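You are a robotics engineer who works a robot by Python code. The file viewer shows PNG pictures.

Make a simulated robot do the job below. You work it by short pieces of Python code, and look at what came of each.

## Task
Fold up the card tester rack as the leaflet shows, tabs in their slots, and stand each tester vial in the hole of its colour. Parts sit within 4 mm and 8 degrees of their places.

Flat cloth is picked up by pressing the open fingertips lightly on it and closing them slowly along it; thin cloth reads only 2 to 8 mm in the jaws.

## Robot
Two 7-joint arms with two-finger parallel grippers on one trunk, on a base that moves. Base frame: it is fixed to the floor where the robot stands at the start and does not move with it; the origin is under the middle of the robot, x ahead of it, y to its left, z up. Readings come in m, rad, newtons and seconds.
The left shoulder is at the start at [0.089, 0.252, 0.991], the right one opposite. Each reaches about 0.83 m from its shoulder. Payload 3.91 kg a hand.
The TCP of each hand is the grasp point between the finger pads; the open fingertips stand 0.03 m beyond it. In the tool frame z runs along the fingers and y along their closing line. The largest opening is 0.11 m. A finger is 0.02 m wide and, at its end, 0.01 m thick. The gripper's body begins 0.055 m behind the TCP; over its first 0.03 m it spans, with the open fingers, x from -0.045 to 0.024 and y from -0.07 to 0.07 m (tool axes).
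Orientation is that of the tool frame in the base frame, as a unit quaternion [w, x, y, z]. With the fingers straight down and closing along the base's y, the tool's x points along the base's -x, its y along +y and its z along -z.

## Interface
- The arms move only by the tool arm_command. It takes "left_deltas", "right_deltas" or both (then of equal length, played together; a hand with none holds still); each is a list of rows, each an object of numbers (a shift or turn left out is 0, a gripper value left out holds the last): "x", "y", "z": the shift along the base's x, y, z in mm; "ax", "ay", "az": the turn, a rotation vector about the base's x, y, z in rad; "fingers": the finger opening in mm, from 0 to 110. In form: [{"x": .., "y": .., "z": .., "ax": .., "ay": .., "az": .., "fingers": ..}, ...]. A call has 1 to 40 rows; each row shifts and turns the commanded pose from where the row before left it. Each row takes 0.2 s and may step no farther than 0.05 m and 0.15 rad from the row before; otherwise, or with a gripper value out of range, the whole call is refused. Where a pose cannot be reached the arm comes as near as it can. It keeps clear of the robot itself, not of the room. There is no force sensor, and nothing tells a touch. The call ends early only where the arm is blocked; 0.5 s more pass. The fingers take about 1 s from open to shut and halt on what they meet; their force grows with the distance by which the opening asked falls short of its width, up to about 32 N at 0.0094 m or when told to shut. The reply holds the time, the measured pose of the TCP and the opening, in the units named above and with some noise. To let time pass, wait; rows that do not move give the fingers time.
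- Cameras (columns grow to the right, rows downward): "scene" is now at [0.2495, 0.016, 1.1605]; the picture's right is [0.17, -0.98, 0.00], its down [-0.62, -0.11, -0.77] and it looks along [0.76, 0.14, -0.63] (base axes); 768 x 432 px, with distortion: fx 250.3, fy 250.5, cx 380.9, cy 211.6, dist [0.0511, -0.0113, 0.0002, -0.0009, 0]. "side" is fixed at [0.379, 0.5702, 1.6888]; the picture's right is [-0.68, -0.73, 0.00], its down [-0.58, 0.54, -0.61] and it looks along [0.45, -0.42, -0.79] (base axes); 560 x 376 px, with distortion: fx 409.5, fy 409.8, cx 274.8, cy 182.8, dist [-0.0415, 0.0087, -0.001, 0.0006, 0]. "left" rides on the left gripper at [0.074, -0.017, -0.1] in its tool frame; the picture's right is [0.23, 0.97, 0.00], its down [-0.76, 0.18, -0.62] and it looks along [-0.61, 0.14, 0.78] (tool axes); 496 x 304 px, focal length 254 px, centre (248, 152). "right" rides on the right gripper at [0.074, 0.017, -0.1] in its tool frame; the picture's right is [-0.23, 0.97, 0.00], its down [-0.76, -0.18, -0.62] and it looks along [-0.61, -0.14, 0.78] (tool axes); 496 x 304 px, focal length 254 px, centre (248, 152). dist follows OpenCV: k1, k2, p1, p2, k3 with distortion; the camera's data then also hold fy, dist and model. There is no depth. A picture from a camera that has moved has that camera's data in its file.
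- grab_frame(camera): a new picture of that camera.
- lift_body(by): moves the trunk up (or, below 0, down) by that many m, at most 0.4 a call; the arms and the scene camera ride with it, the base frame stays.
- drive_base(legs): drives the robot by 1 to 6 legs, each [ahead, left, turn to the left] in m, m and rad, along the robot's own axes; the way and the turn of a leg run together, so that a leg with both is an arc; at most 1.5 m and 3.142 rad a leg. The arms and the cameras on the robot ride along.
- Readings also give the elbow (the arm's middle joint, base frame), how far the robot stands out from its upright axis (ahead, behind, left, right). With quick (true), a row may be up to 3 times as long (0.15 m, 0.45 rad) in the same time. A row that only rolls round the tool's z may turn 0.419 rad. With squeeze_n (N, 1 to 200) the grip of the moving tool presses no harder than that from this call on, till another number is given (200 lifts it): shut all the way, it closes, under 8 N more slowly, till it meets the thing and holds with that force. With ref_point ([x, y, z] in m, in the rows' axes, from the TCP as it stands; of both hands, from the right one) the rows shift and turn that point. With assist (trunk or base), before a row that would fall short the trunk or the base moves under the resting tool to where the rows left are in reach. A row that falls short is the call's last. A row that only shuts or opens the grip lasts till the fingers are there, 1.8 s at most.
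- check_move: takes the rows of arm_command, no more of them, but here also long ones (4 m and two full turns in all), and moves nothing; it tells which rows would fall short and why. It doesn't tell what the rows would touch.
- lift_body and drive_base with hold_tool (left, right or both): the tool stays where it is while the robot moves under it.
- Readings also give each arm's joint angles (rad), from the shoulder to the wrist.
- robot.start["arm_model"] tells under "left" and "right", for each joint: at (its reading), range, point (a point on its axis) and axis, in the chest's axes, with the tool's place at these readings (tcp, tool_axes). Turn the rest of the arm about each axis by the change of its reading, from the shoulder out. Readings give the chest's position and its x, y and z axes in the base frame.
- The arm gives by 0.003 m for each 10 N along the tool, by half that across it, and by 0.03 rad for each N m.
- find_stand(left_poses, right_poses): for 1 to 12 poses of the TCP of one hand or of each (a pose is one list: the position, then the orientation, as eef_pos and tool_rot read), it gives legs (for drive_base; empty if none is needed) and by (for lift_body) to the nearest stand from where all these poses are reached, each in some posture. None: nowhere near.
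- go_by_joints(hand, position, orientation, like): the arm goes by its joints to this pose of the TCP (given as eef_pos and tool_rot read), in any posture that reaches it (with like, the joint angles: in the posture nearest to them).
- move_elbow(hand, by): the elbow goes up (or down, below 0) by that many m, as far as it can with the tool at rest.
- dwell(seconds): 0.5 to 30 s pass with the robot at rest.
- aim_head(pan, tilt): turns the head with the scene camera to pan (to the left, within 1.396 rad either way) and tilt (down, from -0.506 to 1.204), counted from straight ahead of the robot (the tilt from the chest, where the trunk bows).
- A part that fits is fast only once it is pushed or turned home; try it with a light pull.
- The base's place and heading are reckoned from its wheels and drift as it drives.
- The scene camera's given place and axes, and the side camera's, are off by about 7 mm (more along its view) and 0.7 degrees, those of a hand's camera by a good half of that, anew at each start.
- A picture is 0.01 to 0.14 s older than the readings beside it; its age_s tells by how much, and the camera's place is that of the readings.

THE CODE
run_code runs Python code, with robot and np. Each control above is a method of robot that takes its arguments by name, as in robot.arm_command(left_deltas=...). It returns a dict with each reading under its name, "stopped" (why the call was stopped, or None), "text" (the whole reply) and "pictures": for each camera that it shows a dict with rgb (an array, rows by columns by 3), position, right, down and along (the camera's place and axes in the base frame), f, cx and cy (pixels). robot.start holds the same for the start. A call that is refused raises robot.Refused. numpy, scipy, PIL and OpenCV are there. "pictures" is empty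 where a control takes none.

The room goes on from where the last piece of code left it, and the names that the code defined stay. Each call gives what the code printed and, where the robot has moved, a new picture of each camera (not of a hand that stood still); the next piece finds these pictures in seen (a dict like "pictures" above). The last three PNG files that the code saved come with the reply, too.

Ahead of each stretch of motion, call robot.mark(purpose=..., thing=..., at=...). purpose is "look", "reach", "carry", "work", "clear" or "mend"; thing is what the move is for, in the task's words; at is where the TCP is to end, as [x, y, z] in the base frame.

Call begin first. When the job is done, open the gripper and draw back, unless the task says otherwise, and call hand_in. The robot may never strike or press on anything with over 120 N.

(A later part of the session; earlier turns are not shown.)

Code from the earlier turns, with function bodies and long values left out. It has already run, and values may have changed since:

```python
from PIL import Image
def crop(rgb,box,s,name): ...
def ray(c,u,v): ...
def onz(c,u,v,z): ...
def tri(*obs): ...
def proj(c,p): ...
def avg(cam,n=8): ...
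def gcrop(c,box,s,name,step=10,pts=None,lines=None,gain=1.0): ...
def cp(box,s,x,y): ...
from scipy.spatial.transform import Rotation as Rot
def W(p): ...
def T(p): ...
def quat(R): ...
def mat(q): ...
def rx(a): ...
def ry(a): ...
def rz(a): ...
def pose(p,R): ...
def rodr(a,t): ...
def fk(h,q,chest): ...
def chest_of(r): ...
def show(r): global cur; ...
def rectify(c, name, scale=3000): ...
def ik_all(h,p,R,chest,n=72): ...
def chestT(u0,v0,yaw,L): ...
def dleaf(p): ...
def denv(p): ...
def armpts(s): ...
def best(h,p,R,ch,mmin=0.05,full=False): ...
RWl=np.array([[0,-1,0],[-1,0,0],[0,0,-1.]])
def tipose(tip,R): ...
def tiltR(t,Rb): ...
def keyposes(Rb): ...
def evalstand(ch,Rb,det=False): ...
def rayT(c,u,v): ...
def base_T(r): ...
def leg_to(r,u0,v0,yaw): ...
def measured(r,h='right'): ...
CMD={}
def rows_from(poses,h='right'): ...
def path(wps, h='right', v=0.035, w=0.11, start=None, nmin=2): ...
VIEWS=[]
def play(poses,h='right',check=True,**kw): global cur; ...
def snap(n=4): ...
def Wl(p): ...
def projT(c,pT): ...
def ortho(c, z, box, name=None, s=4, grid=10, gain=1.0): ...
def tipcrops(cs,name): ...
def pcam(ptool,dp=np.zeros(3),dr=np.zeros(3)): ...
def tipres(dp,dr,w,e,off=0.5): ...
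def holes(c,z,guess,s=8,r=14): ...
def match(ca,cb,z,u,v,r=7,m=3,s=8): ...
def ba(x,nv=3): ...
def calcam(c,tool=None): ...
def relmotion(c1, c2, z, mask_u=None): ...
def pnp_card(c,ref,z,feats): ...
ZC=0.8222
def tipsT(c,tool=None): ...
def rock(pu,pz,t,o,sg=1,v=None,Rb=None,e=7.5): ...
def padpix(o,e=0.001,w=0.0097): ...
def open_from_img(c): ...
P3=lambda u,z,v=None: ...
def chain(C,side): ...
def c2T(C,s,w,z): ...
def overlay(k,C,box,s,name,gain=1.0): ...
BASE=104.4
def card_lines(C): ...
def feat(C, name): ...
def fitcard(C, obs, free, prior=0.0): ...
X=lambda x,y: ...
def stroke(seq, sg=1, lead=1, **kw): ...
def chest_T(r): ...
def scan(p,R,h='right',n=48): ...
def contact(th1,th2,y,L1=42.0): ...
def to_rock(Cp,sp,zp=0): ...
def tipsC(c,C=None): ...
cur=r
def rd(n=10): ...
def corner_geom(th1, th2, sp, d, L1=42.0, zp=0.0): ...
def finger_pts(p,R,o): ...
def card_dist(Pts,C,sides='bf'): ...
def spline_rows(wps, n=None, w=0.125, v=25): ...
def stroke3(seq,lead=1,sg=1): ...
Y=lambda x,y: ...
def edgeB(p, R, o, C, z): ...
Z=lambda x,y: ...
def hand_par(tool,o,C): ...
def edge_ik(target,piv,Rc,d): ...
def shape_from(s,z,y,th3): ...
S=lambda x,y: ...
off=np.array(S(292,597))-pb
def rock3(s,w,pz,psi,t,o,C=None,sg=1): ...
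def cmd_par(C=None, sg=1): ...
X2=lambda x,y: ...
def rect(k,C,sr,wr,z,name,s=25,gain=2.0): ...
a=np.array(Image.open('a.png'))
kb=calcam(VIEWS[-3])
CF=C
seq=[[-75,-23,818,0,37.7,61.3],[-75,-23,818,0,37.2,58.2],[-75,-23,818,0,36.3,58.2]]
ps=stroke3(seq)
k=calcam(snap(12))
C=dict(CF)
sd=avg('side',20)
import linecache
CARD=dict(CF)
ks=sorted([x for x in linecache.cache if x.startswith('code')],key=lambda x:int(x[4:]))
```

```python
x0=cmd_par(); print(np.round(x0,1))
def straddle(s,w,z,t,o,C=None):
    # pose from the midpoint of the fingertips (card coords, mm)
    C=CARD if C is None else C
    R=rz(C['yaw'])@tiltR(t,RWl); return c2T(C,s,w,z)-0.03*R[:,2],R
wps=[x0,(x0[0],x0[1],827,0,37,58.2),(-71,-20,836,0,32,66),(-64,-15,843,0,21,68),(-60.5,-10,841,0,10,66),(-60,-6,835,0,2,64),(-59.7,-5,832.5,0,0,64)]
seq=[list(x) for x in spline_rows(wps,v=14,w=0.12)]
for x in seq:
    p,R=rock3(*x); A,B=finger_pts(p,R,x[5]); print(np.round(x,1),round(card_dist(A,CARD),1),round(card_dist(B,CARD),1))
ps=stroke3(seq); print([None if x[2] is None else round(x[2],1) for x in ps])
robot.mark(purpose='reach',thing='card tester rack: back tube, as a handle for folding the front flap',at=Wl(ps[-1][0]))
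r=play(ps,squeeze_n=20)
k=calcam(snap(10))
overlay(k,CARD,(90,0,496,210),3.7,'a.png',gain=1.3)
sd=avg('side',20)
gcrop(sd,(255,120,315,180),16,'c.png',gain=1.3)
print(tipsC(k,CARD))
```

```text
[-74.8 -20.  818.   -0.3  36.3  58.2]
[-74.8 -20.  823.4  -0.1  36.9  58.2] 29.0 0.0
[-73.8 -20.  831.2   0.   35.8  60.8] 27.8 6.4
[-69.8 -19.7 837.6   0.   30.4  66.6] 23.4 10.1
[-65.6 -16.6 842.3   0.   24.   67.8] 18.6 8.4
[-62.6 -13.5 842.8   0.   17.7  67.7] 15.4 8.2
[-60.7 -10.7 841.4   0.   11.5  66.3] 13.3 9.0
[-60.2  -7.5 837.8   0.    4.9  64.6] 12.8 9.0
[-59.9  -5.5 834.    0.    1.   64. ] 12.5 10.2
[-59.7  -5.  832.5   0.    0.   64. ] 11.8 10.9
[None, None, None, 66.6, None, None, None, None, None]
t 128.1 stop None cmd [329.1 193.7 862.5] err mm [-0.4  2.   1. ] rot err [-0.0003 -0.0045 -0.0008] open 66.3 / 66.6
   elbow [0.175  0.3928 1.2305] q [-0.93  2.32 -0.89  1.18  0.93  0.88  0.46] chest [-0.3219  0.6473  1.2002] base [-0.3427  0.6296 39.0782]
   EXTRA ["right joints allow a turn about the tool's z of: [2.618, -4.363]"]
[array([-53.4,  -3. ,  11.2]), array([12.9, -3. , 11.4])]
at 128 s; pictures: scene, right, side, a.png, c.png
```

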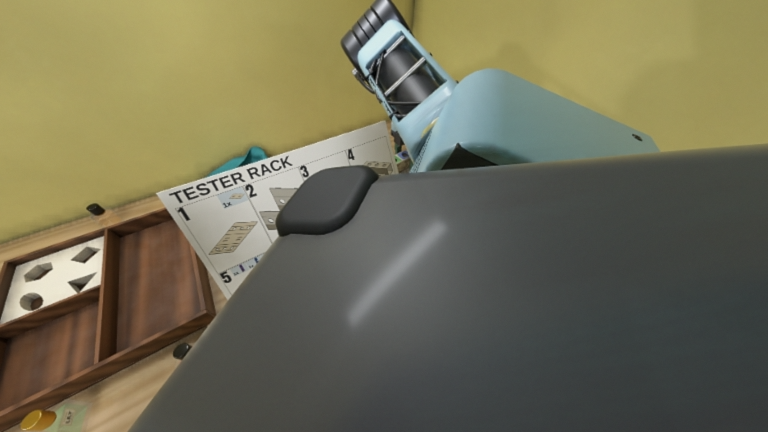

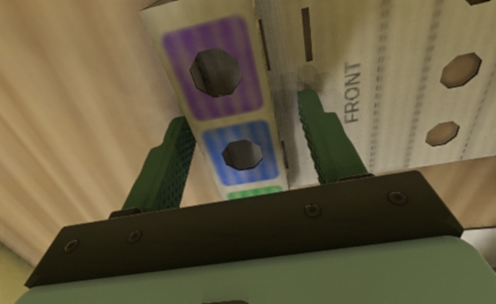

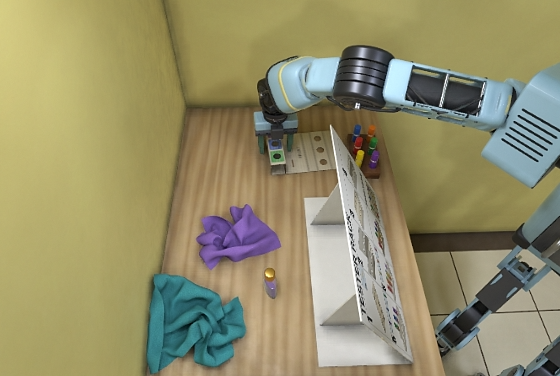

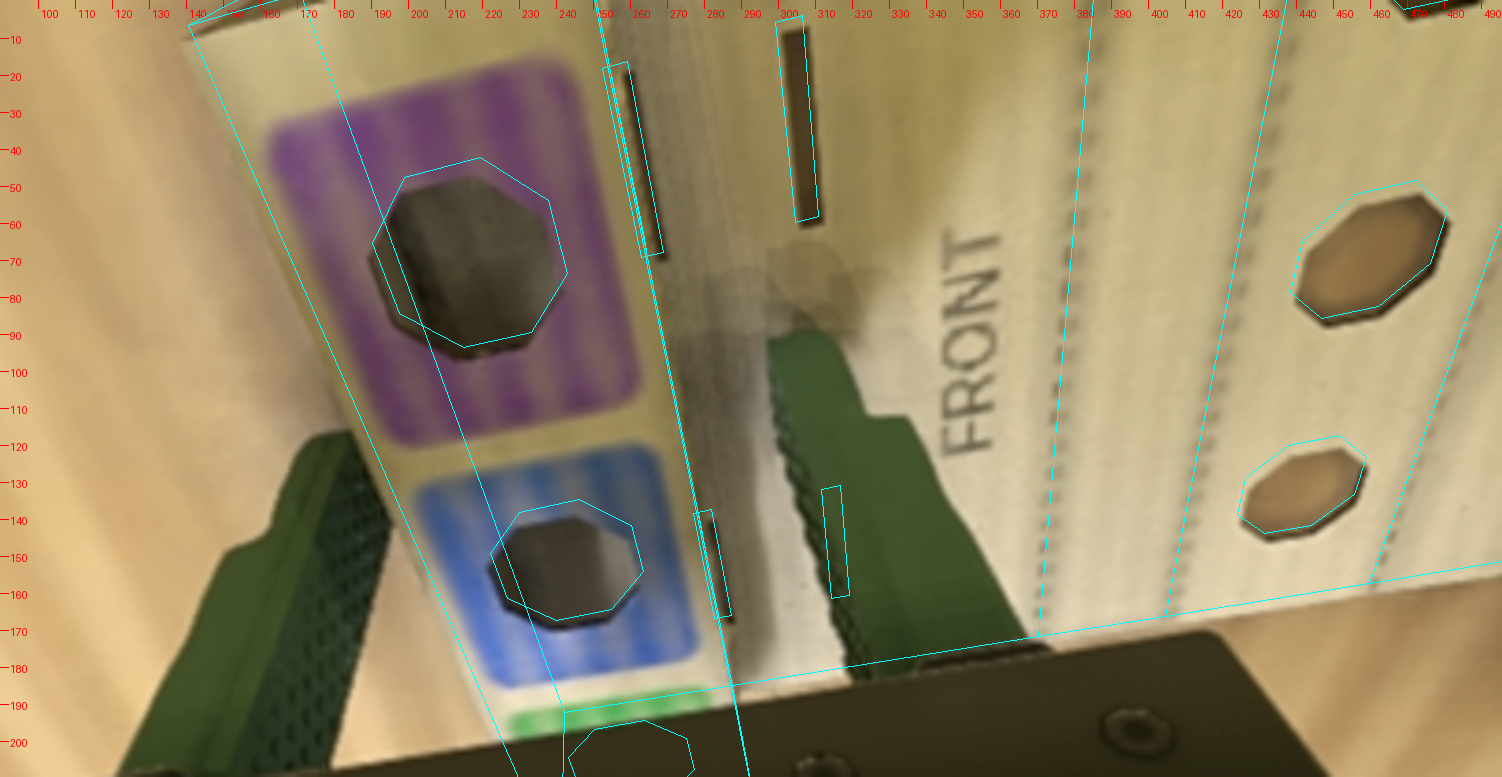

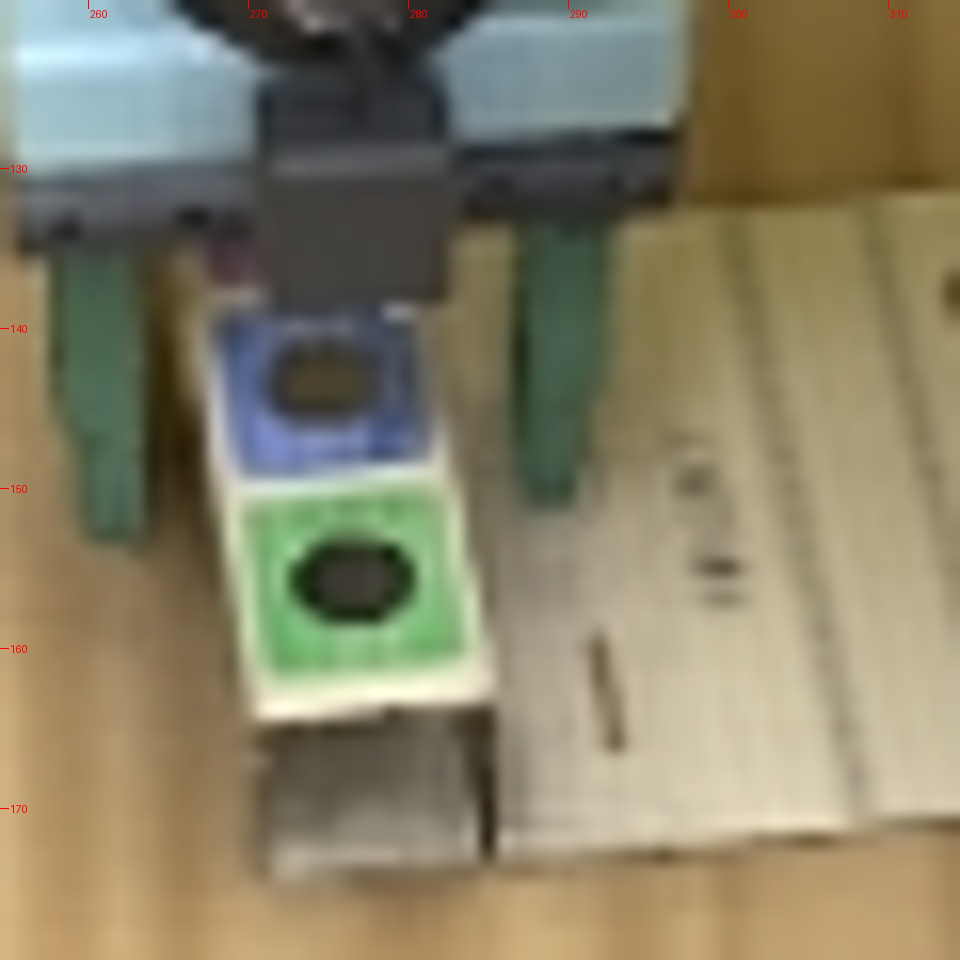

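```python
def scan2(p,R,n=36):
    s=ik_all('right',np.array(p),R,chest_T(cur),n)
    if s is None: print('none'); return
    P_,rad=armpts(s); c=(denv(P_)-rad).min(1)
    ok=(s['q'][:,1]>0.2)&(s['el'][:,2]>1.12)&(s['q'][:,4]>0)
    for i in np.argsort(s['el'][:,1]):
        if ok[i]: print(np.round(s['el'][i],3),np.round(s['q'][i],2),'mg',round(s['mg'][i],2),'clear',round(c[i],3))
def clear_now(r=None):
    r=cur if r is None else r
    p,R=measured(r); ch=chest_T(r); s=dict(el=T(r['right_elbow'])[None],sh=ch[1]@np.array([0.02,-0.252,0])+ch[0],wr=p-0.19*R[:,2])
    P_,rad=armpts(s); return round(float((denv(P_)-rad).min()),3)
print('now',clear_now()); scan2(*CMD['right'][:2])
def nose(al,h,C,zt=41.0,sc=-20.0,w=-5):
    # TCP pose with the gripped card turned nose-down by al about crease F1, F1 raised by h
    a=np.radians(al); q=np.array([sc+BASE,zt+1.8]); q=np.array([q[0]*np.cos(a)-q[1]*np.sin(a),q[0]*np.sin(a)+q[1]*np.cos(a)])
    return c2T(C,q[0]-BASE,w,q[1]-1.8+h),rz(C['yaw'])@tiltR(al,RWl)
CT=dict(CARD,u=356.,v=192.,yaw=0.)
for al,h in[(30,4),(62,9)]:
    print(al,nose(al,h,CT)[0]); scan2(*nose(al,h,CT))
```

```text
now 0.031
[0.035 0.188 1.146] [-0.64  1.35  0.73  1.17  1.57 -1.26 -1.55] mg 0.51 clear 0.094
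[0.035 0.188 1.146] [ 2.5   1.79 -2.42  1.17  1.57 -1.26 -1.55] mg 0.15 clear 0.094
[0.028 0.189 1.12 ] [ 2.73  1.86 -2.5   1.17  1.43 -1.36 -1.56] mg 0.07 clear 0.094
[0.028 0.189 1.12 ] [-0.41  1.28  0.65  1.17  1.43 -1.36 -1.56] mg 0.65 clear 0.094
[0.044 0.191 1.171] [-1.02  1.42  0.95  1.17  1.72 -1.16 -1.56] mg 0.13 clear 0.094
[0.044 0.191 1.171] [ 2.12  1.73 -2.19  1.17  1.72 -1.16 -1.56] mg 0.37 clear 0.094
[0.055 0.198 1.194] [ 1.48  1.69 -1.7   1.17  1.87 -1.06 -1.58] mg 0.86 clear 0.093
[0.067 0.209 1.215] [ 0.73  1.71 -1.11  1.17  2.04 -0.97 -1.63] mg 0.82 clear 0.091
[0.08  0.223 1.233] [ 0.26  1.76 -0.79  1.17  2.22 -0.89 -1.69] mg 0.64 clear 0.088
[0.094 0.24  1.247] [-0.02  1.83 -0.67  1.17  2.42 -0.81 -1.79] mg 0.44 clear 0.085
[0.109 0.26  1.258] [-0.21  1.91 -0.63  1.17  2.65 -0.76 -1.9 ] mg 0.21 clear 0.08
[0.109 0.26  1.258] [ 2.93  1.24  2.51  1.17  2.65 -0.76 -1.9 ] mg 0.04 clear 0.08
[0.136 0.304 1.267] [-0.49  2.05 -0.67  1.17  0.01  0.71  0.95] mg 0.51 clear 0.067
[0.136 0.304 1.267] [2.65 1.09 2.47 1.17 0.01 0.71 0.95] mg 0.09 clear 0.067
[0.149 0.328 1.264] [-0.61  2.13 -0.71  1.17  0.27  0.72  0.8 ] mg 0.44 clear 0.06
[0.149 0.328 1.264] [2.53 1.02 2.43 1.17 0.27 0.72 0.8 ] mg 0.14 clear 0.06
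[0.16  0.351 1.257] [-0.73  2.19 -0.77  1.17  0.51  0.76  0.66] mg 0.37 clear 0.051
[0.16  0.351 1.257] [2.42 0.95 2.38 1.17 0.51 0.76 0.66] mg 0.19 clear 0.051
[0.169 0.373 1.246] [2.31 0.88 2.31 1.17 0.74 0.82 0.54] mg 0.25 clear 0.043
[0.169 0.373 1.246] [-0.83  2.26 -0.83  1.17  0.74  0.82  0.54] mg 0.31 clear 0.043
[0.176 0.394 1.231] [-0.94  2.32 -0.89  1.17  0.94  0.89  0.46] mg 0.21 clear 0.032
[0.176 0.394 1.231] [2.2  0.82 2.25 1.17 0.94 0.89 0.46] mg 0.32 clear 0.032
[0.181 0.412 1.213] [2.09 0.77 2.17 1.17 1.12 0.98 0.39] mg 0.39 clear 0.02
[0.181 0.412 1.213] [-1.05  2.38 -0.97  1.17  1.12  0.98  0.39] mg 0.1 clear 0.02
[0.184 0.428 1.192] [1.99 0.72 2.1  1.17 1.29 1.07 0.35] mg 0.47 clear 0.008
[0.184 0.44  1.168] [1.88 0.67 2.02 1.17 1.44 1.17 0.33] mg 0.55 clear -0.004
[0.182 0.449 1.144] [1.77 0.63 1.94 1.17 1.58 1.27 0.32] mg 0.63 clear -0.015
30 [0.3033 0.187  0.9037]
[-0.083  0.138  1.157] [-1.06  0.99  1.15  1.7   1.26 -0.79 -1.21] mg 0.09 clear 0.076
[-0.083  0.138  1.157] [ 2.08  2.15 -1.99  1.7   1.26 -0.79 -1.21] mg 0.42 clear 0.076
[-0.07   0.139  1.193] [ 1.86  2.1  -1.92  1.7   1.33 -0.66 -1.15] mg 0.46 clear 0.077
[-0.093  0.142  1.121] [-0.86  0.94  1.1   1.7   1.19 -0.92 -1.27] mg 0.29 clear 0.08
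[-0.093  0.142  1.121] [ 2.28  2.2  -2.04  1.7   1.19 -0.92 -1.27] mg 0.36 clear 0.08
[-0.053  0.145  1.227] [ 1.61  2.06 -1.83  1.7   1.4  -0.53 -1.1 ] mg 0.5 clear 0.083
[-0.033  0.157  1.258] [ 1.34  2.04 -1.71  1.7   1.47 -0.39 -1.06] mg 0.53 clear 0.095
[-0.011  0.173  1.285] [ 1.06  2.03 -1.58  1.7   1.56 -0.26 -1.03] mg 0.54 clear 0.111
[0.012 0.194 1.307] [ 0.78  2.04 -1.45  1.7   1.71 -0.12 -1.08] mg 0.53 clear 0.11
[0.037 0.218 1.323] [ 0.5   2.06 -1.33  1.7   0.68  0.03  0.06] mg 0.51 clear 0.105
[0.062 0.245 1.334] [ 0.26  2.1  -1.23  1.7   1.49  0.16 -0.64] mg 0.47 clear 0.099
[0.086 0.275 1.338] [ 0.03  2.14 -1.16  1.7   1.61  0.29 -0.65] mg 0.42 clear 0.092
[0.109 0.305 1.336] [-0.17  2.2  -1.11  1.7   1.69  0.43 -0.62] mg 0.37 clear 0.084
[0.13  0.336 1.327] [ 2.78  0.89  2.06  1.7   1.76  0.56 -0.58] mg 0.18 clear 0.074
[0.13  0.336 1.327] [-0.36  2.25 -1.08  1.7   1.76  0.56 -0.58] mg 0.31 clear 0.074
[0.149 0.366 1.312] [-0.53  2.31 -1.08  1.7   1.83  0.69 -0.52] mg 0.25 clear 0.062
[0.149 0.366 1.312] [ 2.61  0.83  2.07  1.7   1.83  0.69 -0.52] mg 0.35 clear 0.062
[0.164 0.395 1.292] [ 2.45  0.77  2.06  1.7   1.9   0.82 -0.47] mg 0.51 clear 0.05
[0.164 0.395 1.292] [-0.69  2.37 -1.08  1.7   1.9   0.82 -0.47] mg 0.19 clear 0.05
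[0.175 0.421 1.266] [ 2.3   0.71  2.04  1.7   1.97  0.95 -0.41] mg 0.52 clear 0.036
[0.175 0.421 1.266] [-0.84  2.43 -1.1   1.7   1.97  0.95 -0.41] mg 0.13 clear 0.036
[0.183 0.444 1.237] [-0.98  2.49 -1.13  1.7   2.04  1.07 -0.34] mg 0.08 clear 0.018
[0.183 0.444 1.237] [ 2.16  0.65  2.01  1.7   2.04  1.07 -0.34] mg 0.55 clear 0.018
[0.186 0.463 1.204] [ 2.02  0.6   1.98  1.7   2.12  1.19 -0.26] mg 0.59 clear 0.002
[0.186 0.463 1.204] [-1.13  2.54 -1.17  1.7   2.12  1.19 -0.26] mg 0.03 clear 0.002
[0.185 0.478 1.168] [ 1.88  0.56  1.93  1.7   2.21  1.3  -0.18] mg 0.63 clear -0.013
[0.179 0.488 1.132] [ 1.74  0.51  1.88  1.7   2.3   1.41 -0.1 ] mg 0.56 clear -0.026
62 [0.2534 0.187  0.924 ]
[-0.153  0.13   1.2  ] [ 1.82  2.34 -2.15  1.97  2.58  0.33 -2.6 ] mg 0.22 clear 0.068
[-0.124  0.133  1.233] [ 1.64  2.27 -2.13  1.97  2.37  0.43 -2.28] mg 0.3 clear 0.071
[-0.197  0.14   1.127] [-1.01  0.64  0.99  1.97  0.25 -0.28 -0.48] mg 0.14 clear 0.071
[-0.197  0.14   1.127] [ 2.13  2.5  -2.15  1.97  0.25 -0.28 -0.48] mg 0.07 clear 0.071
[-0.093  0.141  1.261] [ 1.45  2.2  -2.07  1.97  2.27  0.54 -2.06] mg 0.37 clear 0.071
[-0.058  0.155  1.284] [ 1.22  2.13 -1.99  1.97  2.22  0.66 -1.89] mg 0.43 clear 0.071
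[-0.023  0.174  1.302] [ 0.97  2.08 -1.88  1.97  2.2   0.78 -1.76] mg 0.48 clear 0.071
[0.012 0.196 1.313] [ 0.68  2.05 -1.73  1.97  2.21  0.9  -1.64] mg 0.51 clear 0.071
[0.047 0.222 1.317] [ 0.38  2.04 -1.56  1.97  2.24  1.02 -1.52] mg 0.52 clear 0.071
[0.079 0.251 1.315] [ 0.07  2.05 -1.39  1.97  2.27  1.13 -1.42] mg 0.51 clear 0.071
[0.108 0.282 1.306] [ 2.93  1.05  1.89  1.97  2.32  1.25 -1.31] mg 0.04 clear 0.071
[0.108 0.282 1.306] [-0.21  2.09 -1.25  1.97  2.32  1.25 -1.31] mg 0.48 clear 0.071
[0.134 0.313 1.291] [ 2.68  1.    2.    1.97  2.38  1.35 -1.2 ] mg 0.29 clear 0.071
[0.134 0.313 1.291] [-0.46  2.14 -1.14  1.97  2.38  1.35 -1.2 ] mg 0.42 clear 0.071
[0.155 0.345 1.269] [-0.68  2.21 -1.06  1.97  2.45  1.45 -1.09] mg 0.36 clear 0.071
[0.155 0.345 1.269] [ 2.46  0.94  2.08  1.97  2.45  1.45 -1.09] mg 0.41 clear 0.071
[0.17  0.375 1.242] [-0.88  2.28 -1.01  1.97  2.53  1.54 -0.97] mg 0.27 clear 0.059
[0.17  0.375 1.242] [ 2.26  0.86  2.13  1.97  2.53  1.54 -0.97] mg 0.33 clear 0.059
[0.18  0.404 1.211] [-1.05  2.35 -0.99  1.97  2.62  1.62 -0.84] mg 0.1 clear 0.039
[0.18  0.404 1.211] [ 2.09  0.79  2.15  1.97  2.62  1.62 -0.84] mg 0.24 clear 0.039
[0.184 0.43  1.176] [ 1.93  0.71  2.16  1.97  2.72  1.69 -0.7 ] mg 0.14 clear 0.023
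[0.181 0.452 1.139] [ 1.78  0.63  2.15  1.97  2.83  1.75 -0.56] mg 0.03 clear 0.005
at 128 s; pictures: none, as the robot has not moved
```

```python
AM=robot.start['arm_model']['right']; q_at=np.array(AM['at']); PT=np.array(AM['point']); AX=np.array(AM['axis']); RNG=np.array(AM['range'])
def fk7(q,ch):
    Rr=np.eye(3); t=np.zeros(3); pts=[];axs=[]
    for i in range(7):
        p=Rr@PT[i]+t; a=Rr@AX[i]; a/=np.linalg.norm(a); pts.append(p); axs.append(a)
        Ri=Rot.from_rotvec(a*(q[i]-q_at[i])).as_matrix(); Rr=Ri@Rr; t=Ri@(t-p)+p
    tcp=Rr@np.array(AM['tcp'])+t; Rt=Rr@np.array(AM['tool_axes']).T
    return ch[1]@tcp+ch[0],ch[1]@Rt,np.array(pts)@ch[1].T+ch[0],np.array(axs)@ch[1].T
def follow(q,poses,ch,Wt=None,sub=6):
    q=np.array(q,float); out=[]; Wt=np.ones(7) if Wt is None else Wt
    p0,R0_,_,_=fk7(q,ch); U,_,Vt=np.linalg.svd(R0_); R0_=U@Vt
    for p1,R1,*_ in poses:
        for j in range(1,sub+1):
            pt=p0+(p1-p0)*j/sub; Rt=Rot.from_rotvec(Rot.from_matrix(R1@R0_.T).as_rotvec()*j/sub).as_matrix()@R0_
            for it in range(2):
                p,R,P_,A_=fk7(q,ch); J=np.concatenate([np.cross(A_,p-P_),A_],1).T*Wt
                e=np.concatenate([pt-p,Rot.from_matrix(Rt@R.T).as_rotvec()]); q=q+Wt*(J.T@np.linalg.solve(J@J.T+1e-6*np.eye(6),e))
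        p0,R0_=p1,R1; p,R,P_,A_=fk7(q,ch)
        s=dict(el=P_[3][None],sh=P_[1],wr=p-0.19*R[:,2]); Q,rad=armpts(s); out.append((q.copy(),P_[3],float((denv(Q)-rad).min())))
    return out
ch=chest_T(cur); qn=np.array(cur['right_joint angles']); print(fk7(qn,ch)[0],measured(cur)[0],fk7(qn,ch)[2][3])
o_=follow([-0.33,2.09,-1.08,1.68,1.94,0.7,-0.95],ps,ch); print(np.round(o_[-1][0],2),np.round(o_[-1][1],3),o_[-1][2])
```

```text
[0.3296 0.1967 0.8622] [0.3287 0.1957 0.8635] [0.1762 0.3942 1.2338]
[-1.    2.35 -0.93  1.18  1.04  0.94  0.42] [0.179 0.404 1.222] 0.025724197212984364
at 128 s; pictures: none, as the robot has not moved
```

```python
def blend(C0,C1,a): return dict(C0,**{x:C0[x]+(C1[x]-C0[x])*a for x in('u','v','yaw')})
CARD['v']=202.0
def nose_path(C0,C1,amax=62,hmax=9):
    ps=[]
    up=[2.5,7.5,15,22.5,30,37.5,45,52,57.5,60.8,amax]
    for i,a in enumerate(up):
        ps.append(list(nose(a,0.5+(hmax-0.5)*a/amax,blend(C0,C1,min(1,a/45))))+[None])
    dn=[60,55.5,48.5,41,33,25,17,10,4.5,1.2,0]
    for a in dn: ps.append(list(nose(a,hmax*(a/amax)**0.6,C1))+[None])
    return ps
pp=nose_path(CARD,CT)
def rep(o_,step=1):
    for q,e,c in o_[::step]+[o_[-1]]: print(np.round(q,2),np.round(e,3),round(c,3))
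o1=follow(qn,pp,ch); rep(o1,2)
# front strokes: sg=-1
fr=[rock3(-121,-12,pz,0,t,o,C=CT,sg=-1) for pz,t,o in [(875,0,70),(840,0,70),(820,0,70),(818,10,65),(818,20,60),(818,30,55),(818,35,45),(818,25,20),(830,10,60),(818,0,90),(818,25,50)]]
fr=[nose(0,0,CT)]+[(nose(0,0,CT)[0]+np.array([0,0,0.045]),nose(0,0,CT)[1])]+fr
print('front'); o2=follow(o1[-1][0],fr,ch,sub=12); rep(o2)
vs=[(np.array([0.25,0.19,0.96]),RWl),(np.array([0.10,0.22,0.96]),RWl),(np.array([0.065,0.27,0.89]),RWl),(np.array([0.065,0.27,0.98]),RWl),(np.array([0.33,0.146,0.98]),RWl),(np.array([0.33,0.146,0.89]),RWl),(np.array([0.10,0.17,0.98]),RWl),(np.array([0.06,0.17,0.89]),RWl)]
print('vials'); o3=follow(o2[-1][0],vs,ch,sub=25); rep(o3)
```

```text
[-0.87  2.32 -0.91  1.24  0.95  0.84  0.41] [0.174 0.391 1.245] 0.038
[-0.56  2.27 -0.97  1.47  1.13  0.59  0.09] [0.151 0.359 1.299] 0.06
[-0.02  2.16 -1.15  1.7   1.6   0.35 -0.65] [0.092 0.282 1.339] 0.092
[ 0.02  2.16 -1.27  1.87  2.16  0.69 -1.2 ] [0.085 0.276 1.341] 0.105
[ 0.05  2.09 -1.36  1.95  2.26  1.02 -1.37] [0.081 0.259 1.325] 0.083
[ 0.06  2.06 -1.39  1.97  2.27  1.14 -1.41] [0.08  0.252 1.315] 0.071
[ 0.04  2.11 -1.35  1.95  2.25  0.97 -1.35] [0.082 0.263 1.329] 0.088
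[ 0.02  2.17 -1.25  1.83  2.08  0.58 -1.12] [0.086 0.278 1.343] 0.101
[-0.16  2.18 -1.07  1.63  1.31  0.34 -0.26] [0.108 0.301 1.332] 0.084
[-0.69  2.28 -0.93  1.35  1.01  0.68  0.35] [0.162 0.371 1.277] 0.053
[-0.91  2.29 -0.88  1.15  0.9   0.88  0.57] [0.174 0.383 1.235] 0.039
[-0.94  2.29 -0.87  1.12  0.89  0.9   0.6 ] [0.174 0.384 1.228] 0.036
front
[-0.94  2.29 -0.87  1.12  0.89  0.9   0.6 ] [0.174 0.384 1.228] 0.036
[-0.82  2.34 -1.    1.18  0.87  0.96  0.59] [0.172 0.393 1.259] 0.062
[-0.48  2.36 -1.18  1.76  0.99  0.65  0.12] [0.143 0.374 1.33 ] 0.081
[-0.52  2.28 -1.09  1.72  1.    0.58  0.11] [0.147 0.357 1.309] 0.068
[-0.55  2.24 -1.04  1.7   1.    0.54  0.11] [0.148 0.348 1.295] 0.063
[-0.78  2.31 -0.98  1.55  0.86  0.77  0.37] [0.169 0.384 1.264] 0.037
[-0.95  2.34 -0.95  1.38  0.74  0.99  0.55] [0.177 0.399 1.232] 0.023
[-1.1   2.33 -0.91  1.16  0.64  1.23  0.69] [0.18  0.398 1.197] 0.011
[-1.2   2.3  -0.86  1.01  0.6   1.36  0.76] [0.177 0.391 1.175] 0.002
[-1.08  2.32 -0.89  1.17  0.68  1.15  0.67] [0.179 0.395 1.202] 0.012
[-0.76  2.33 -1.02  1.56  0.85  0.79  0.37] [0.168 0.388 1.271] 0.042
[-0.52  2.23 -1.05  1.72  1.01  0.51  0.08] [0.145 0.342 1.298] 0.067
[-1.03  2.33 -0.92  1.26  0.68  1.11  0.64] [0.179 0.399 1.213] 0.015
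[-1.03  2.33 -0.92  1.26  0.68  1.11  0.64] [0.179 0.399 1.213] 0.015
vials
[-0.52  2.47 -1.21  1.62  0.89  0.84  0.34] [0.147 0.41  1.34 ] 0.094
[-0.18  2.54 -1.39  2.18  1.03  0.51 -0.12] [0.093 0.386 1.411] 0.133
[ 0.35  2.28 -1.41  2.33  1.19 -0.12 -0.4 ] [0.029 0.256 1.386] 0.102
[-0.11  2.68 -1.38  2.4   1.1   0.43 -0.2 ] [0.066 0.412 1.444] 0.142
[-0.67  2.32 -1.2   1.12  0.83  1.11  0.56] [0.159 0.374 1.289] 0.096
[-0.88  2.21 -0.96  1.04  0.85  0.98  0.58] [0.166 0.357 1.235] 0.067
[-0.24  2.5  -1.51  2.05  1.    0.69 -0.14] [0.103 0.38  1.397] 0.12
[-0.06  2.24 -1.5   2.08  1.19  0.39 -0.43] [0.088 0.296 1.36 ] 0.12
[-0.06  2.24 -1.5   2.08  1.19  0.39 -0.43] [0.088 0.296 1.36 ] 0.12
at 128 s; pictures: none, as the robot has not moved
```

```python
def elbow_up(q,ch,by):
    q=np.array(q,float); p0,R0_,P_,A_=fk7(q,ch); z0=P_[3][2]
    for it in range(400):
        p,R,P_,A_=fk7(q,ch); J=np.concatenate([np.cross(A_,p-P_),A_],1).T; n=np.linalg.svd(J)[2][-1]
        dz=sum(np.cross(A_[i],P_[3]-P_[i])[2]*n[i] for i in range(3))
        if P_[3][2]-z0>=by or abs(dz)<0.002: break
        e=np.concatenate([p0-p,Rot.from_matrix(R0_@R.T).as_rotvec()]); q=q+0.02*n*np.sign(dz)+np.linalg.pinv(J)@e
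    return q
for by in (0.02,0.03,0.06):
    q=elbow_up(qn,ch,by); print('by',by,np.round(q,2),np.round(fk7(q,ch)[2][3],3))
    o1=follow(q,pp,ch); rep(o1,4); print(' max dq',np.round(np.abs(np.diff([x[0] for x in o1],axis=0)).max(),2))
    o2=follow(o1[-1][0],fr,ch,sub=12); print(' front',[round(x[2],3) for x in o2],[round(x[0][5],2) for x in o2],[round(x[0][4],2) for x in o2])
    o3=follow(o2[-1][0],vs,ch,sub=25); print(' vials',[round(x[2],3) for x in o3],[round(x[0][5],2) for x in o3],[round(x[0][1],2) for x in o3])
```

```text
by 0.02 [-0.77  2.23 -0.79  1.18  0.61  0.77  0.61] [0.164 0.362 1.254]
[-0.7   2.22 -0.82  1.24  0.63  0.72  0.57] [0.16  0.357 1.266] 0.052
[ 0.5   2.06 -1.33  1.7   0.86  0.05 -0.14] [0.037 0.219 1.325] 0.107
[ 1.95  2.38 -2.11  1.95  0.15 -0.29 -0.23] [-0.165  0.131  1.173] 0.069
[ 1.89  2.35 -2.09  1.95  0.2  -0.29 -0.21] [-0.153  0.13   1.187] 0.068
[ 0.07  2.11 -1.12  1.63  0.96  0.2  -0.02] [0.083 0.267 1.332] 0.092
[-0.82  2.24 -0.82  1.15  0.72  0.81  0.65] [0.167 0.365 1.247] 0.049
[-0.85  2.23 -0.81  1.12  0.71  0.84  0.67] [0.168 0.366 1.24 ] 0.046
 max dq 0.69
 front [0.046, 0.07, 0.092, 0.078, 0.073, 0.049, 0.034, 0.021, 0.014, 0.023, 0.054, 0.077, 0.027] [np.float64(0.84), np.float64(0.89), np.float64(0.55), np.float64(0.49), np.float64(0.45), np.float64(0.7), np.float64(0.94), np.float64(1.18), np.float64(1.32), np.float64(1.1), np.float64(0.72), np.float64(0.43), np.float64(1.07)] [np.float64(0.71), np.float64(0.7), np.float64(0.79), np.float64(0.79), np.float64(0.79), np.float64(0.67), np.float64(0.58), np.float64(0.49), np.float64(0.46), np.float64(0.53), np.float64(0.67), np.float64(0.79), np.float64(0.53)]
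 vials [0.101, 0.137, 0.102, 0.142, 0.096, 0.076, 0.12, 0.12] [np.float64(0.76), np.float64(0.4), np.float64(-0.07), np.float64(0.3), np.float64(1.05), np.float64(0.93), np.float64(0.58), np.float64(0.26)] [np.float64(2.44), np.float64(2.52), np.float64(2.29), np.float64(2.65), np.float64(2.29), np.float64(2.17), np.float64(2.49), np.float64(2.24)]
by 0.03 [-0.64  2.15 -0.72  1.18  0.34  0.72  0.76] [0.152 0.335 1.264]
[-0.57  2.15 -0.77  1.24  0.35  0.67  0.73] [0.147 0.33  1.274] 0.061
[ 0.54  2.06 -1.35  1.7   0.47  0.04  0.22] [0.033 0.215 1.323] 0.108
[ 1.84  2.34 -2.1   1.95 -0.11 -0.29  0.11] [-0.15   0.13   1.196] 0.068
[ 1.78  2.3  -2.07  1.95 -0.07 -0.28  0.12] [-0.137  0.13   1.21 ] 0.068
[ 0.2   2.08 -1.16  1.63  0.57  0.15  0.3 ] [0.07  0.25  1.329] 0.095
[-0.69  2.16 -0.75  1.15  0.45  0.75  0.79] [0.155 0.339 1.259] 0.059
[-0.72  2.16 -0.73  1.12  0.44  0.78  0.81] [0.157 0.341 1.252] 0.058
 max dq 0.51
 front [0.058, 0.079, 0.099, 0.089, 0.083, 0.063, 0.048, 0.037, 0.03, 0.039, 0.066, 0.087, 0.043] [np.float64(0.78), np.float64(0.83), np.float64(0.47), np.float64(0.42), np.float64(0.39), np.float64(0.63), np.float64(0.88), np.float64(1.14), np.float64(1.29), np.float64(1.05), np.float64(0.65), np.float64(0.36), np.float64(1.01)] [np.float64(0.44), np.float64(0.44), np.float64(0.5), np.float64(0.49), np.float64(0.49), np.float64(0.41), np.float64(0.33), np.float64(0.27), np.float64(0.24), np.float64(0.29), np.float64(0.41), np.float64(0.49), np.float64(0.3)]
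 vials [0.108, 0.137, 0.102, 0.142, 0.096, 0.089, 0.12, 0.12] [np.float64(0.68), np.float64(0.33), np.float64(-0.05), np.float64(0.24), np.float64(0.99), np.float64(0.87), np.float64(0.48), np.float64(0.2)] [np.float64(2.38), np.float64(2.5), np.float64(2.29), np.float64(2.63), np.float64(2.24), np.float64(2.1), np.float64(2.48), np.float64(2.24)]
by 0.06 [-0.5   2.06 -0.67  1.18  0.03  0.7   0.94] [0.137 0.307 1.268]
[-0.42  2.07 -0.73  1.24  0.04  0.65  0.92] [0.132 0.302 1.277] 0.071
[ 0.57  2.06 -1.36  1.7   0.15  0.04  0.54] [0.031 0.212 1.321] 0.108
[ 1.72  2.29 -2.09  1.95 -0.38 -0.31  0.46] [-0.132  0.131  1.221] 0.069
[ 1.65  2.26 -2.05  1.95 -0.33 -0.3   0.46] [-0.12   0.133  1.232] 0.071
[ 0.28  2.07 -1.19  1.63  0.24  0.13  0.6 ] [0.062 0.24  1.326] 0.097
[-0.54  2.08 -0.69  1.15  0.14  0.71  0.96] [0.141 0.312 1.264] 0.069
[-0.58  2.07 -0.66  1.12  0.14  0.75  0.97] [0.143 0.313 1.259] 0.067
 max dq 0.41
 front [0.067, 0.088, 0.106, 0.096, 0.091, 0.073, 0.062, 0.054, 0.045, 0.055, 0.076, 0.095, 0.057] [np.float64(0.75), np.float64(0.79), np.float64(0.44), np.float64(0.38), np.float64(0.35), np.float64(0.6), np.float64(0.85), np.float64(1.12), np.float64(1.27), np.float64(1.03), np.float64(0.62), np.float64(0.33), np.float64(0.99)] [np.float64(0.14), np.float64(0.15), np.float64(0.2), np.float64(0.19), np.float64(0.18), np.float64(0.12), np.float64(0.06), np.float64(-0.0), np.float64(-0.02), np.float64(0.01), np.float64(0.12), np.float64(0.18), np.float64(0.02)]
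 vials [0.114, 0.137, 0.102, 0.142, 0.096, 0.096, 0.12, 0.12] [np.float64(0.64), np.float64(0.3), np.float64(-0.04), np.float64(0.21), np.float64(0.95), np.float64(0.84), np.float64(0.44), np.float64(0.17)] [np.float64(2.33), np.float64(2.48), np.float64(2.3), np.float64(2.62), np.float64(2.18), np.float64(2.03), np.float64(2.48), np.float64(2.25)]
at 128 s; pictures: none, as the robot has not moved
```

```python
qc=(CMD['right'][0]*1000-np.array([CARD['u'],CARD['v'],ZC*1000]))@rz(CARD['yaw']); print(qc)
NK=dict(zt=qc[2],sc=qc[0],w=qc[1])
p,R,_=CMD['right']
robot.mark(purpose='work',thing='card tester rack: fold the front flap up against the table',at=Wl(nose(62,9,CT,**NK)[0]))
r=play([[p,R,37.0]],squeeze_n=30)
print('grip',r['right_opening'])
if 0.0375<r['right_opening']<0.044:
    up=[2.5,7.5,15,22.5,30,37.5,45,52,57.5,60.8,62]
    ps=[list(nose(a,min(a*0.4,2)+7*a/62,blend(CARD,CT,min(1,a/45)),**NK))+[None] for a in up]
    r=play(ps); print('clear',clear_now())
k=calcam(snap(6))
gcrop(k,(150,0,496,230),4.3,'a.png',gain=1.3)
sd=avg('side',10)
gcrop(sd,(230,90,390,190),7,'c.png')
```

```text
[-20.3288  -6.2719  40.3   ]
t 128.8 stop None cmd [329.1 193.7 862.5] err mm [-0.2  2.   1.2] rot err [-0.0003 -0.0045 -0.0008] open 41.5 / 37.0
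   elbow [0.175  0.3928 1.2305] q [-0.93  2.32 -0.89  1.18  0.93  0.88  0.46] chest [-0.3218  0.6473  1.2002] base [-0.3426  0.6295 39.0782]
   EXTRA ["right joints allow a turn about the tool's z of: [2.618, -4.363]"]
grip 0.0415
t 131.4 stop None cmd [253.9 185.7 923.4] err mm [-1.6  2.6 -1.6] rot err [ 0.0018  0.0005 -0.0076] open 41.5 / 37.0
   elbow [0.0747 0.2465 1.3171] q [ 0.09  2.05 -1.4   1.97  2.29  1.12 -1.44] chest [-0.3219  0.6464  1.2006] base [-0.3427  0.6296 39.0782]
   EXTRA ["right joints allow a turn about the tool's z of: [5.934, -2.269]"]
clear 0.069
at 131 s; pictures: scene, right, side, a.png, c.png
```

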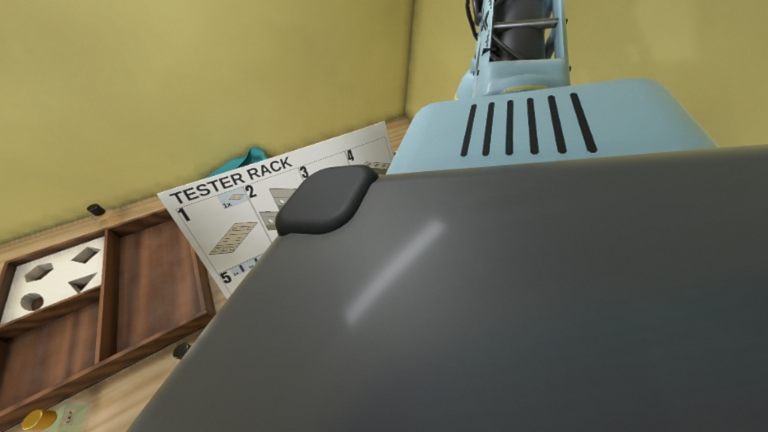

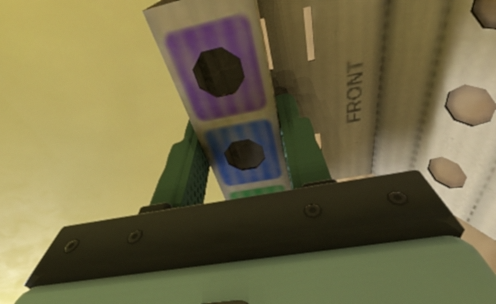

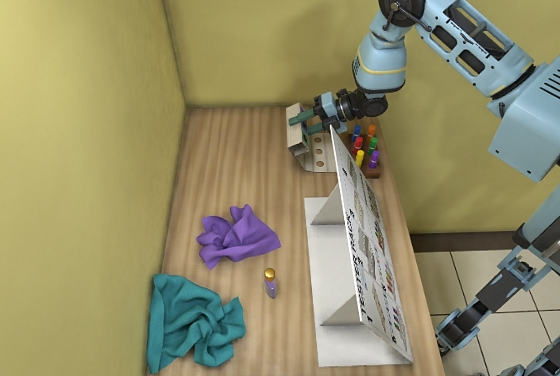

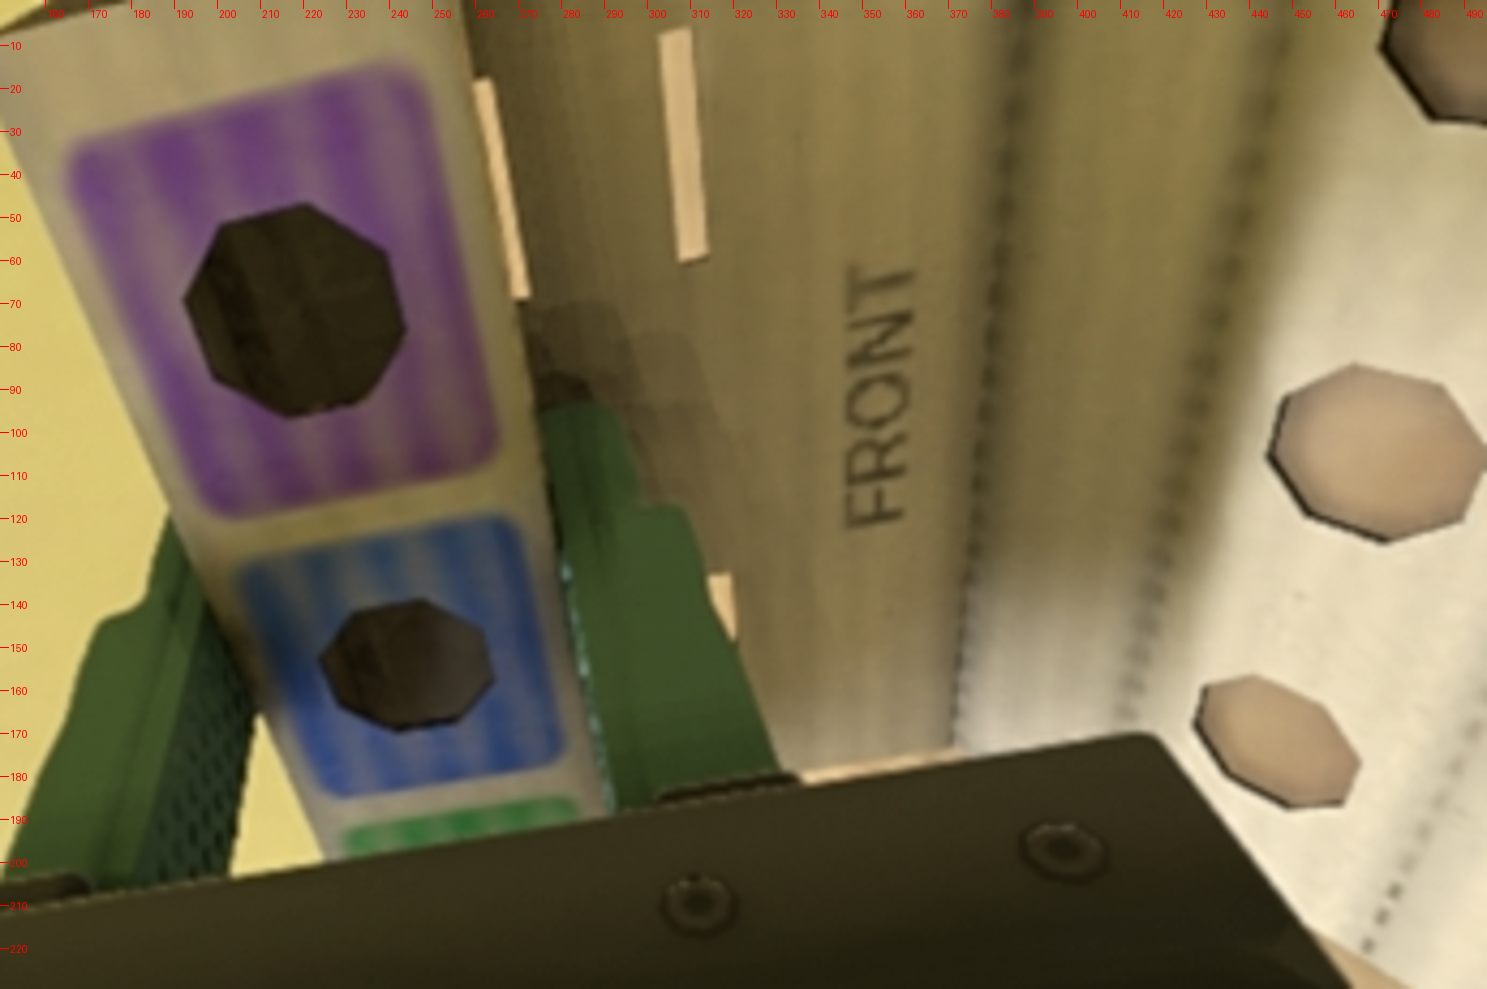

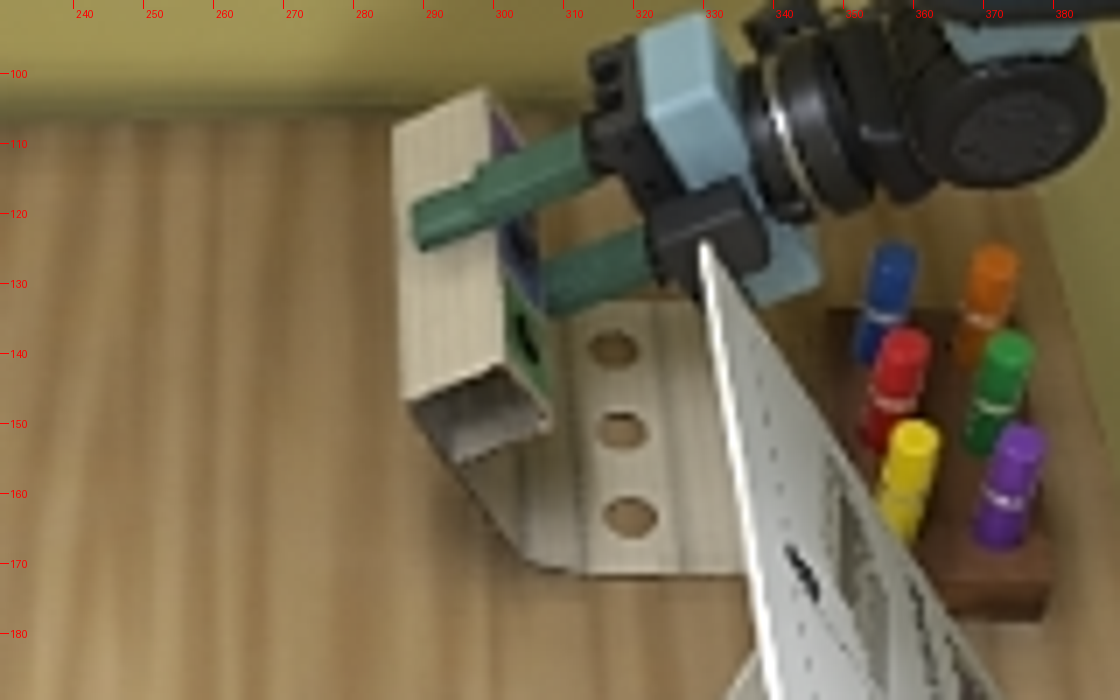

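```python
ps=[list(nose(a,h,CT,**NK))+[None] for a,h in [(62.5,12),(63,15),(62.8,16.5),(60.5,16.5),(55.5,16),(48.5,15),(41,13.5),(33,12),(25,10),(17,7.5),(10,5),(4.5,2.8),(1.2,1),(0,0)]]
robot.mark(purpose='work',thing='card tester rack: set it down flat with the front flap raised',at=Wl(ps[-1][0]))
r=play(ps); print('clear',clear_now())
k=calcam(snap(8))
C=dict(CT); C['f']=[15,12,0]
overlay(k,C,(150,0,496,230),4.3,'a.png',gain=1.3)
sd=avg('side',20)
gcrop(sd,(230,90,390,190),7,'c.png',lines=[projT(sd,l)+off for l in card_lines(C)])
```

```text
t 134.9 stop None cmd [335.7 185.7 862.5] err mm [1.4 2.4 0.5] rot err [-0.0068 -0.0047 -0.0037] open 41.5 / 37.0
   elbow [0.1744 0.3752 1.2344] q [-0.89  2.26 -0.84  1.13  0.79  0.86  0.64] chest [-0.3223  0.6477  1.199 ] base [-0.3427  0.6296 39.0782]
   EXTRA ["right joints allow a turn about the tool's z of: [2.443, -4.363]"]
clear 0.041
at 135 s; pictures: scene, right, side, a.png, c.png
```

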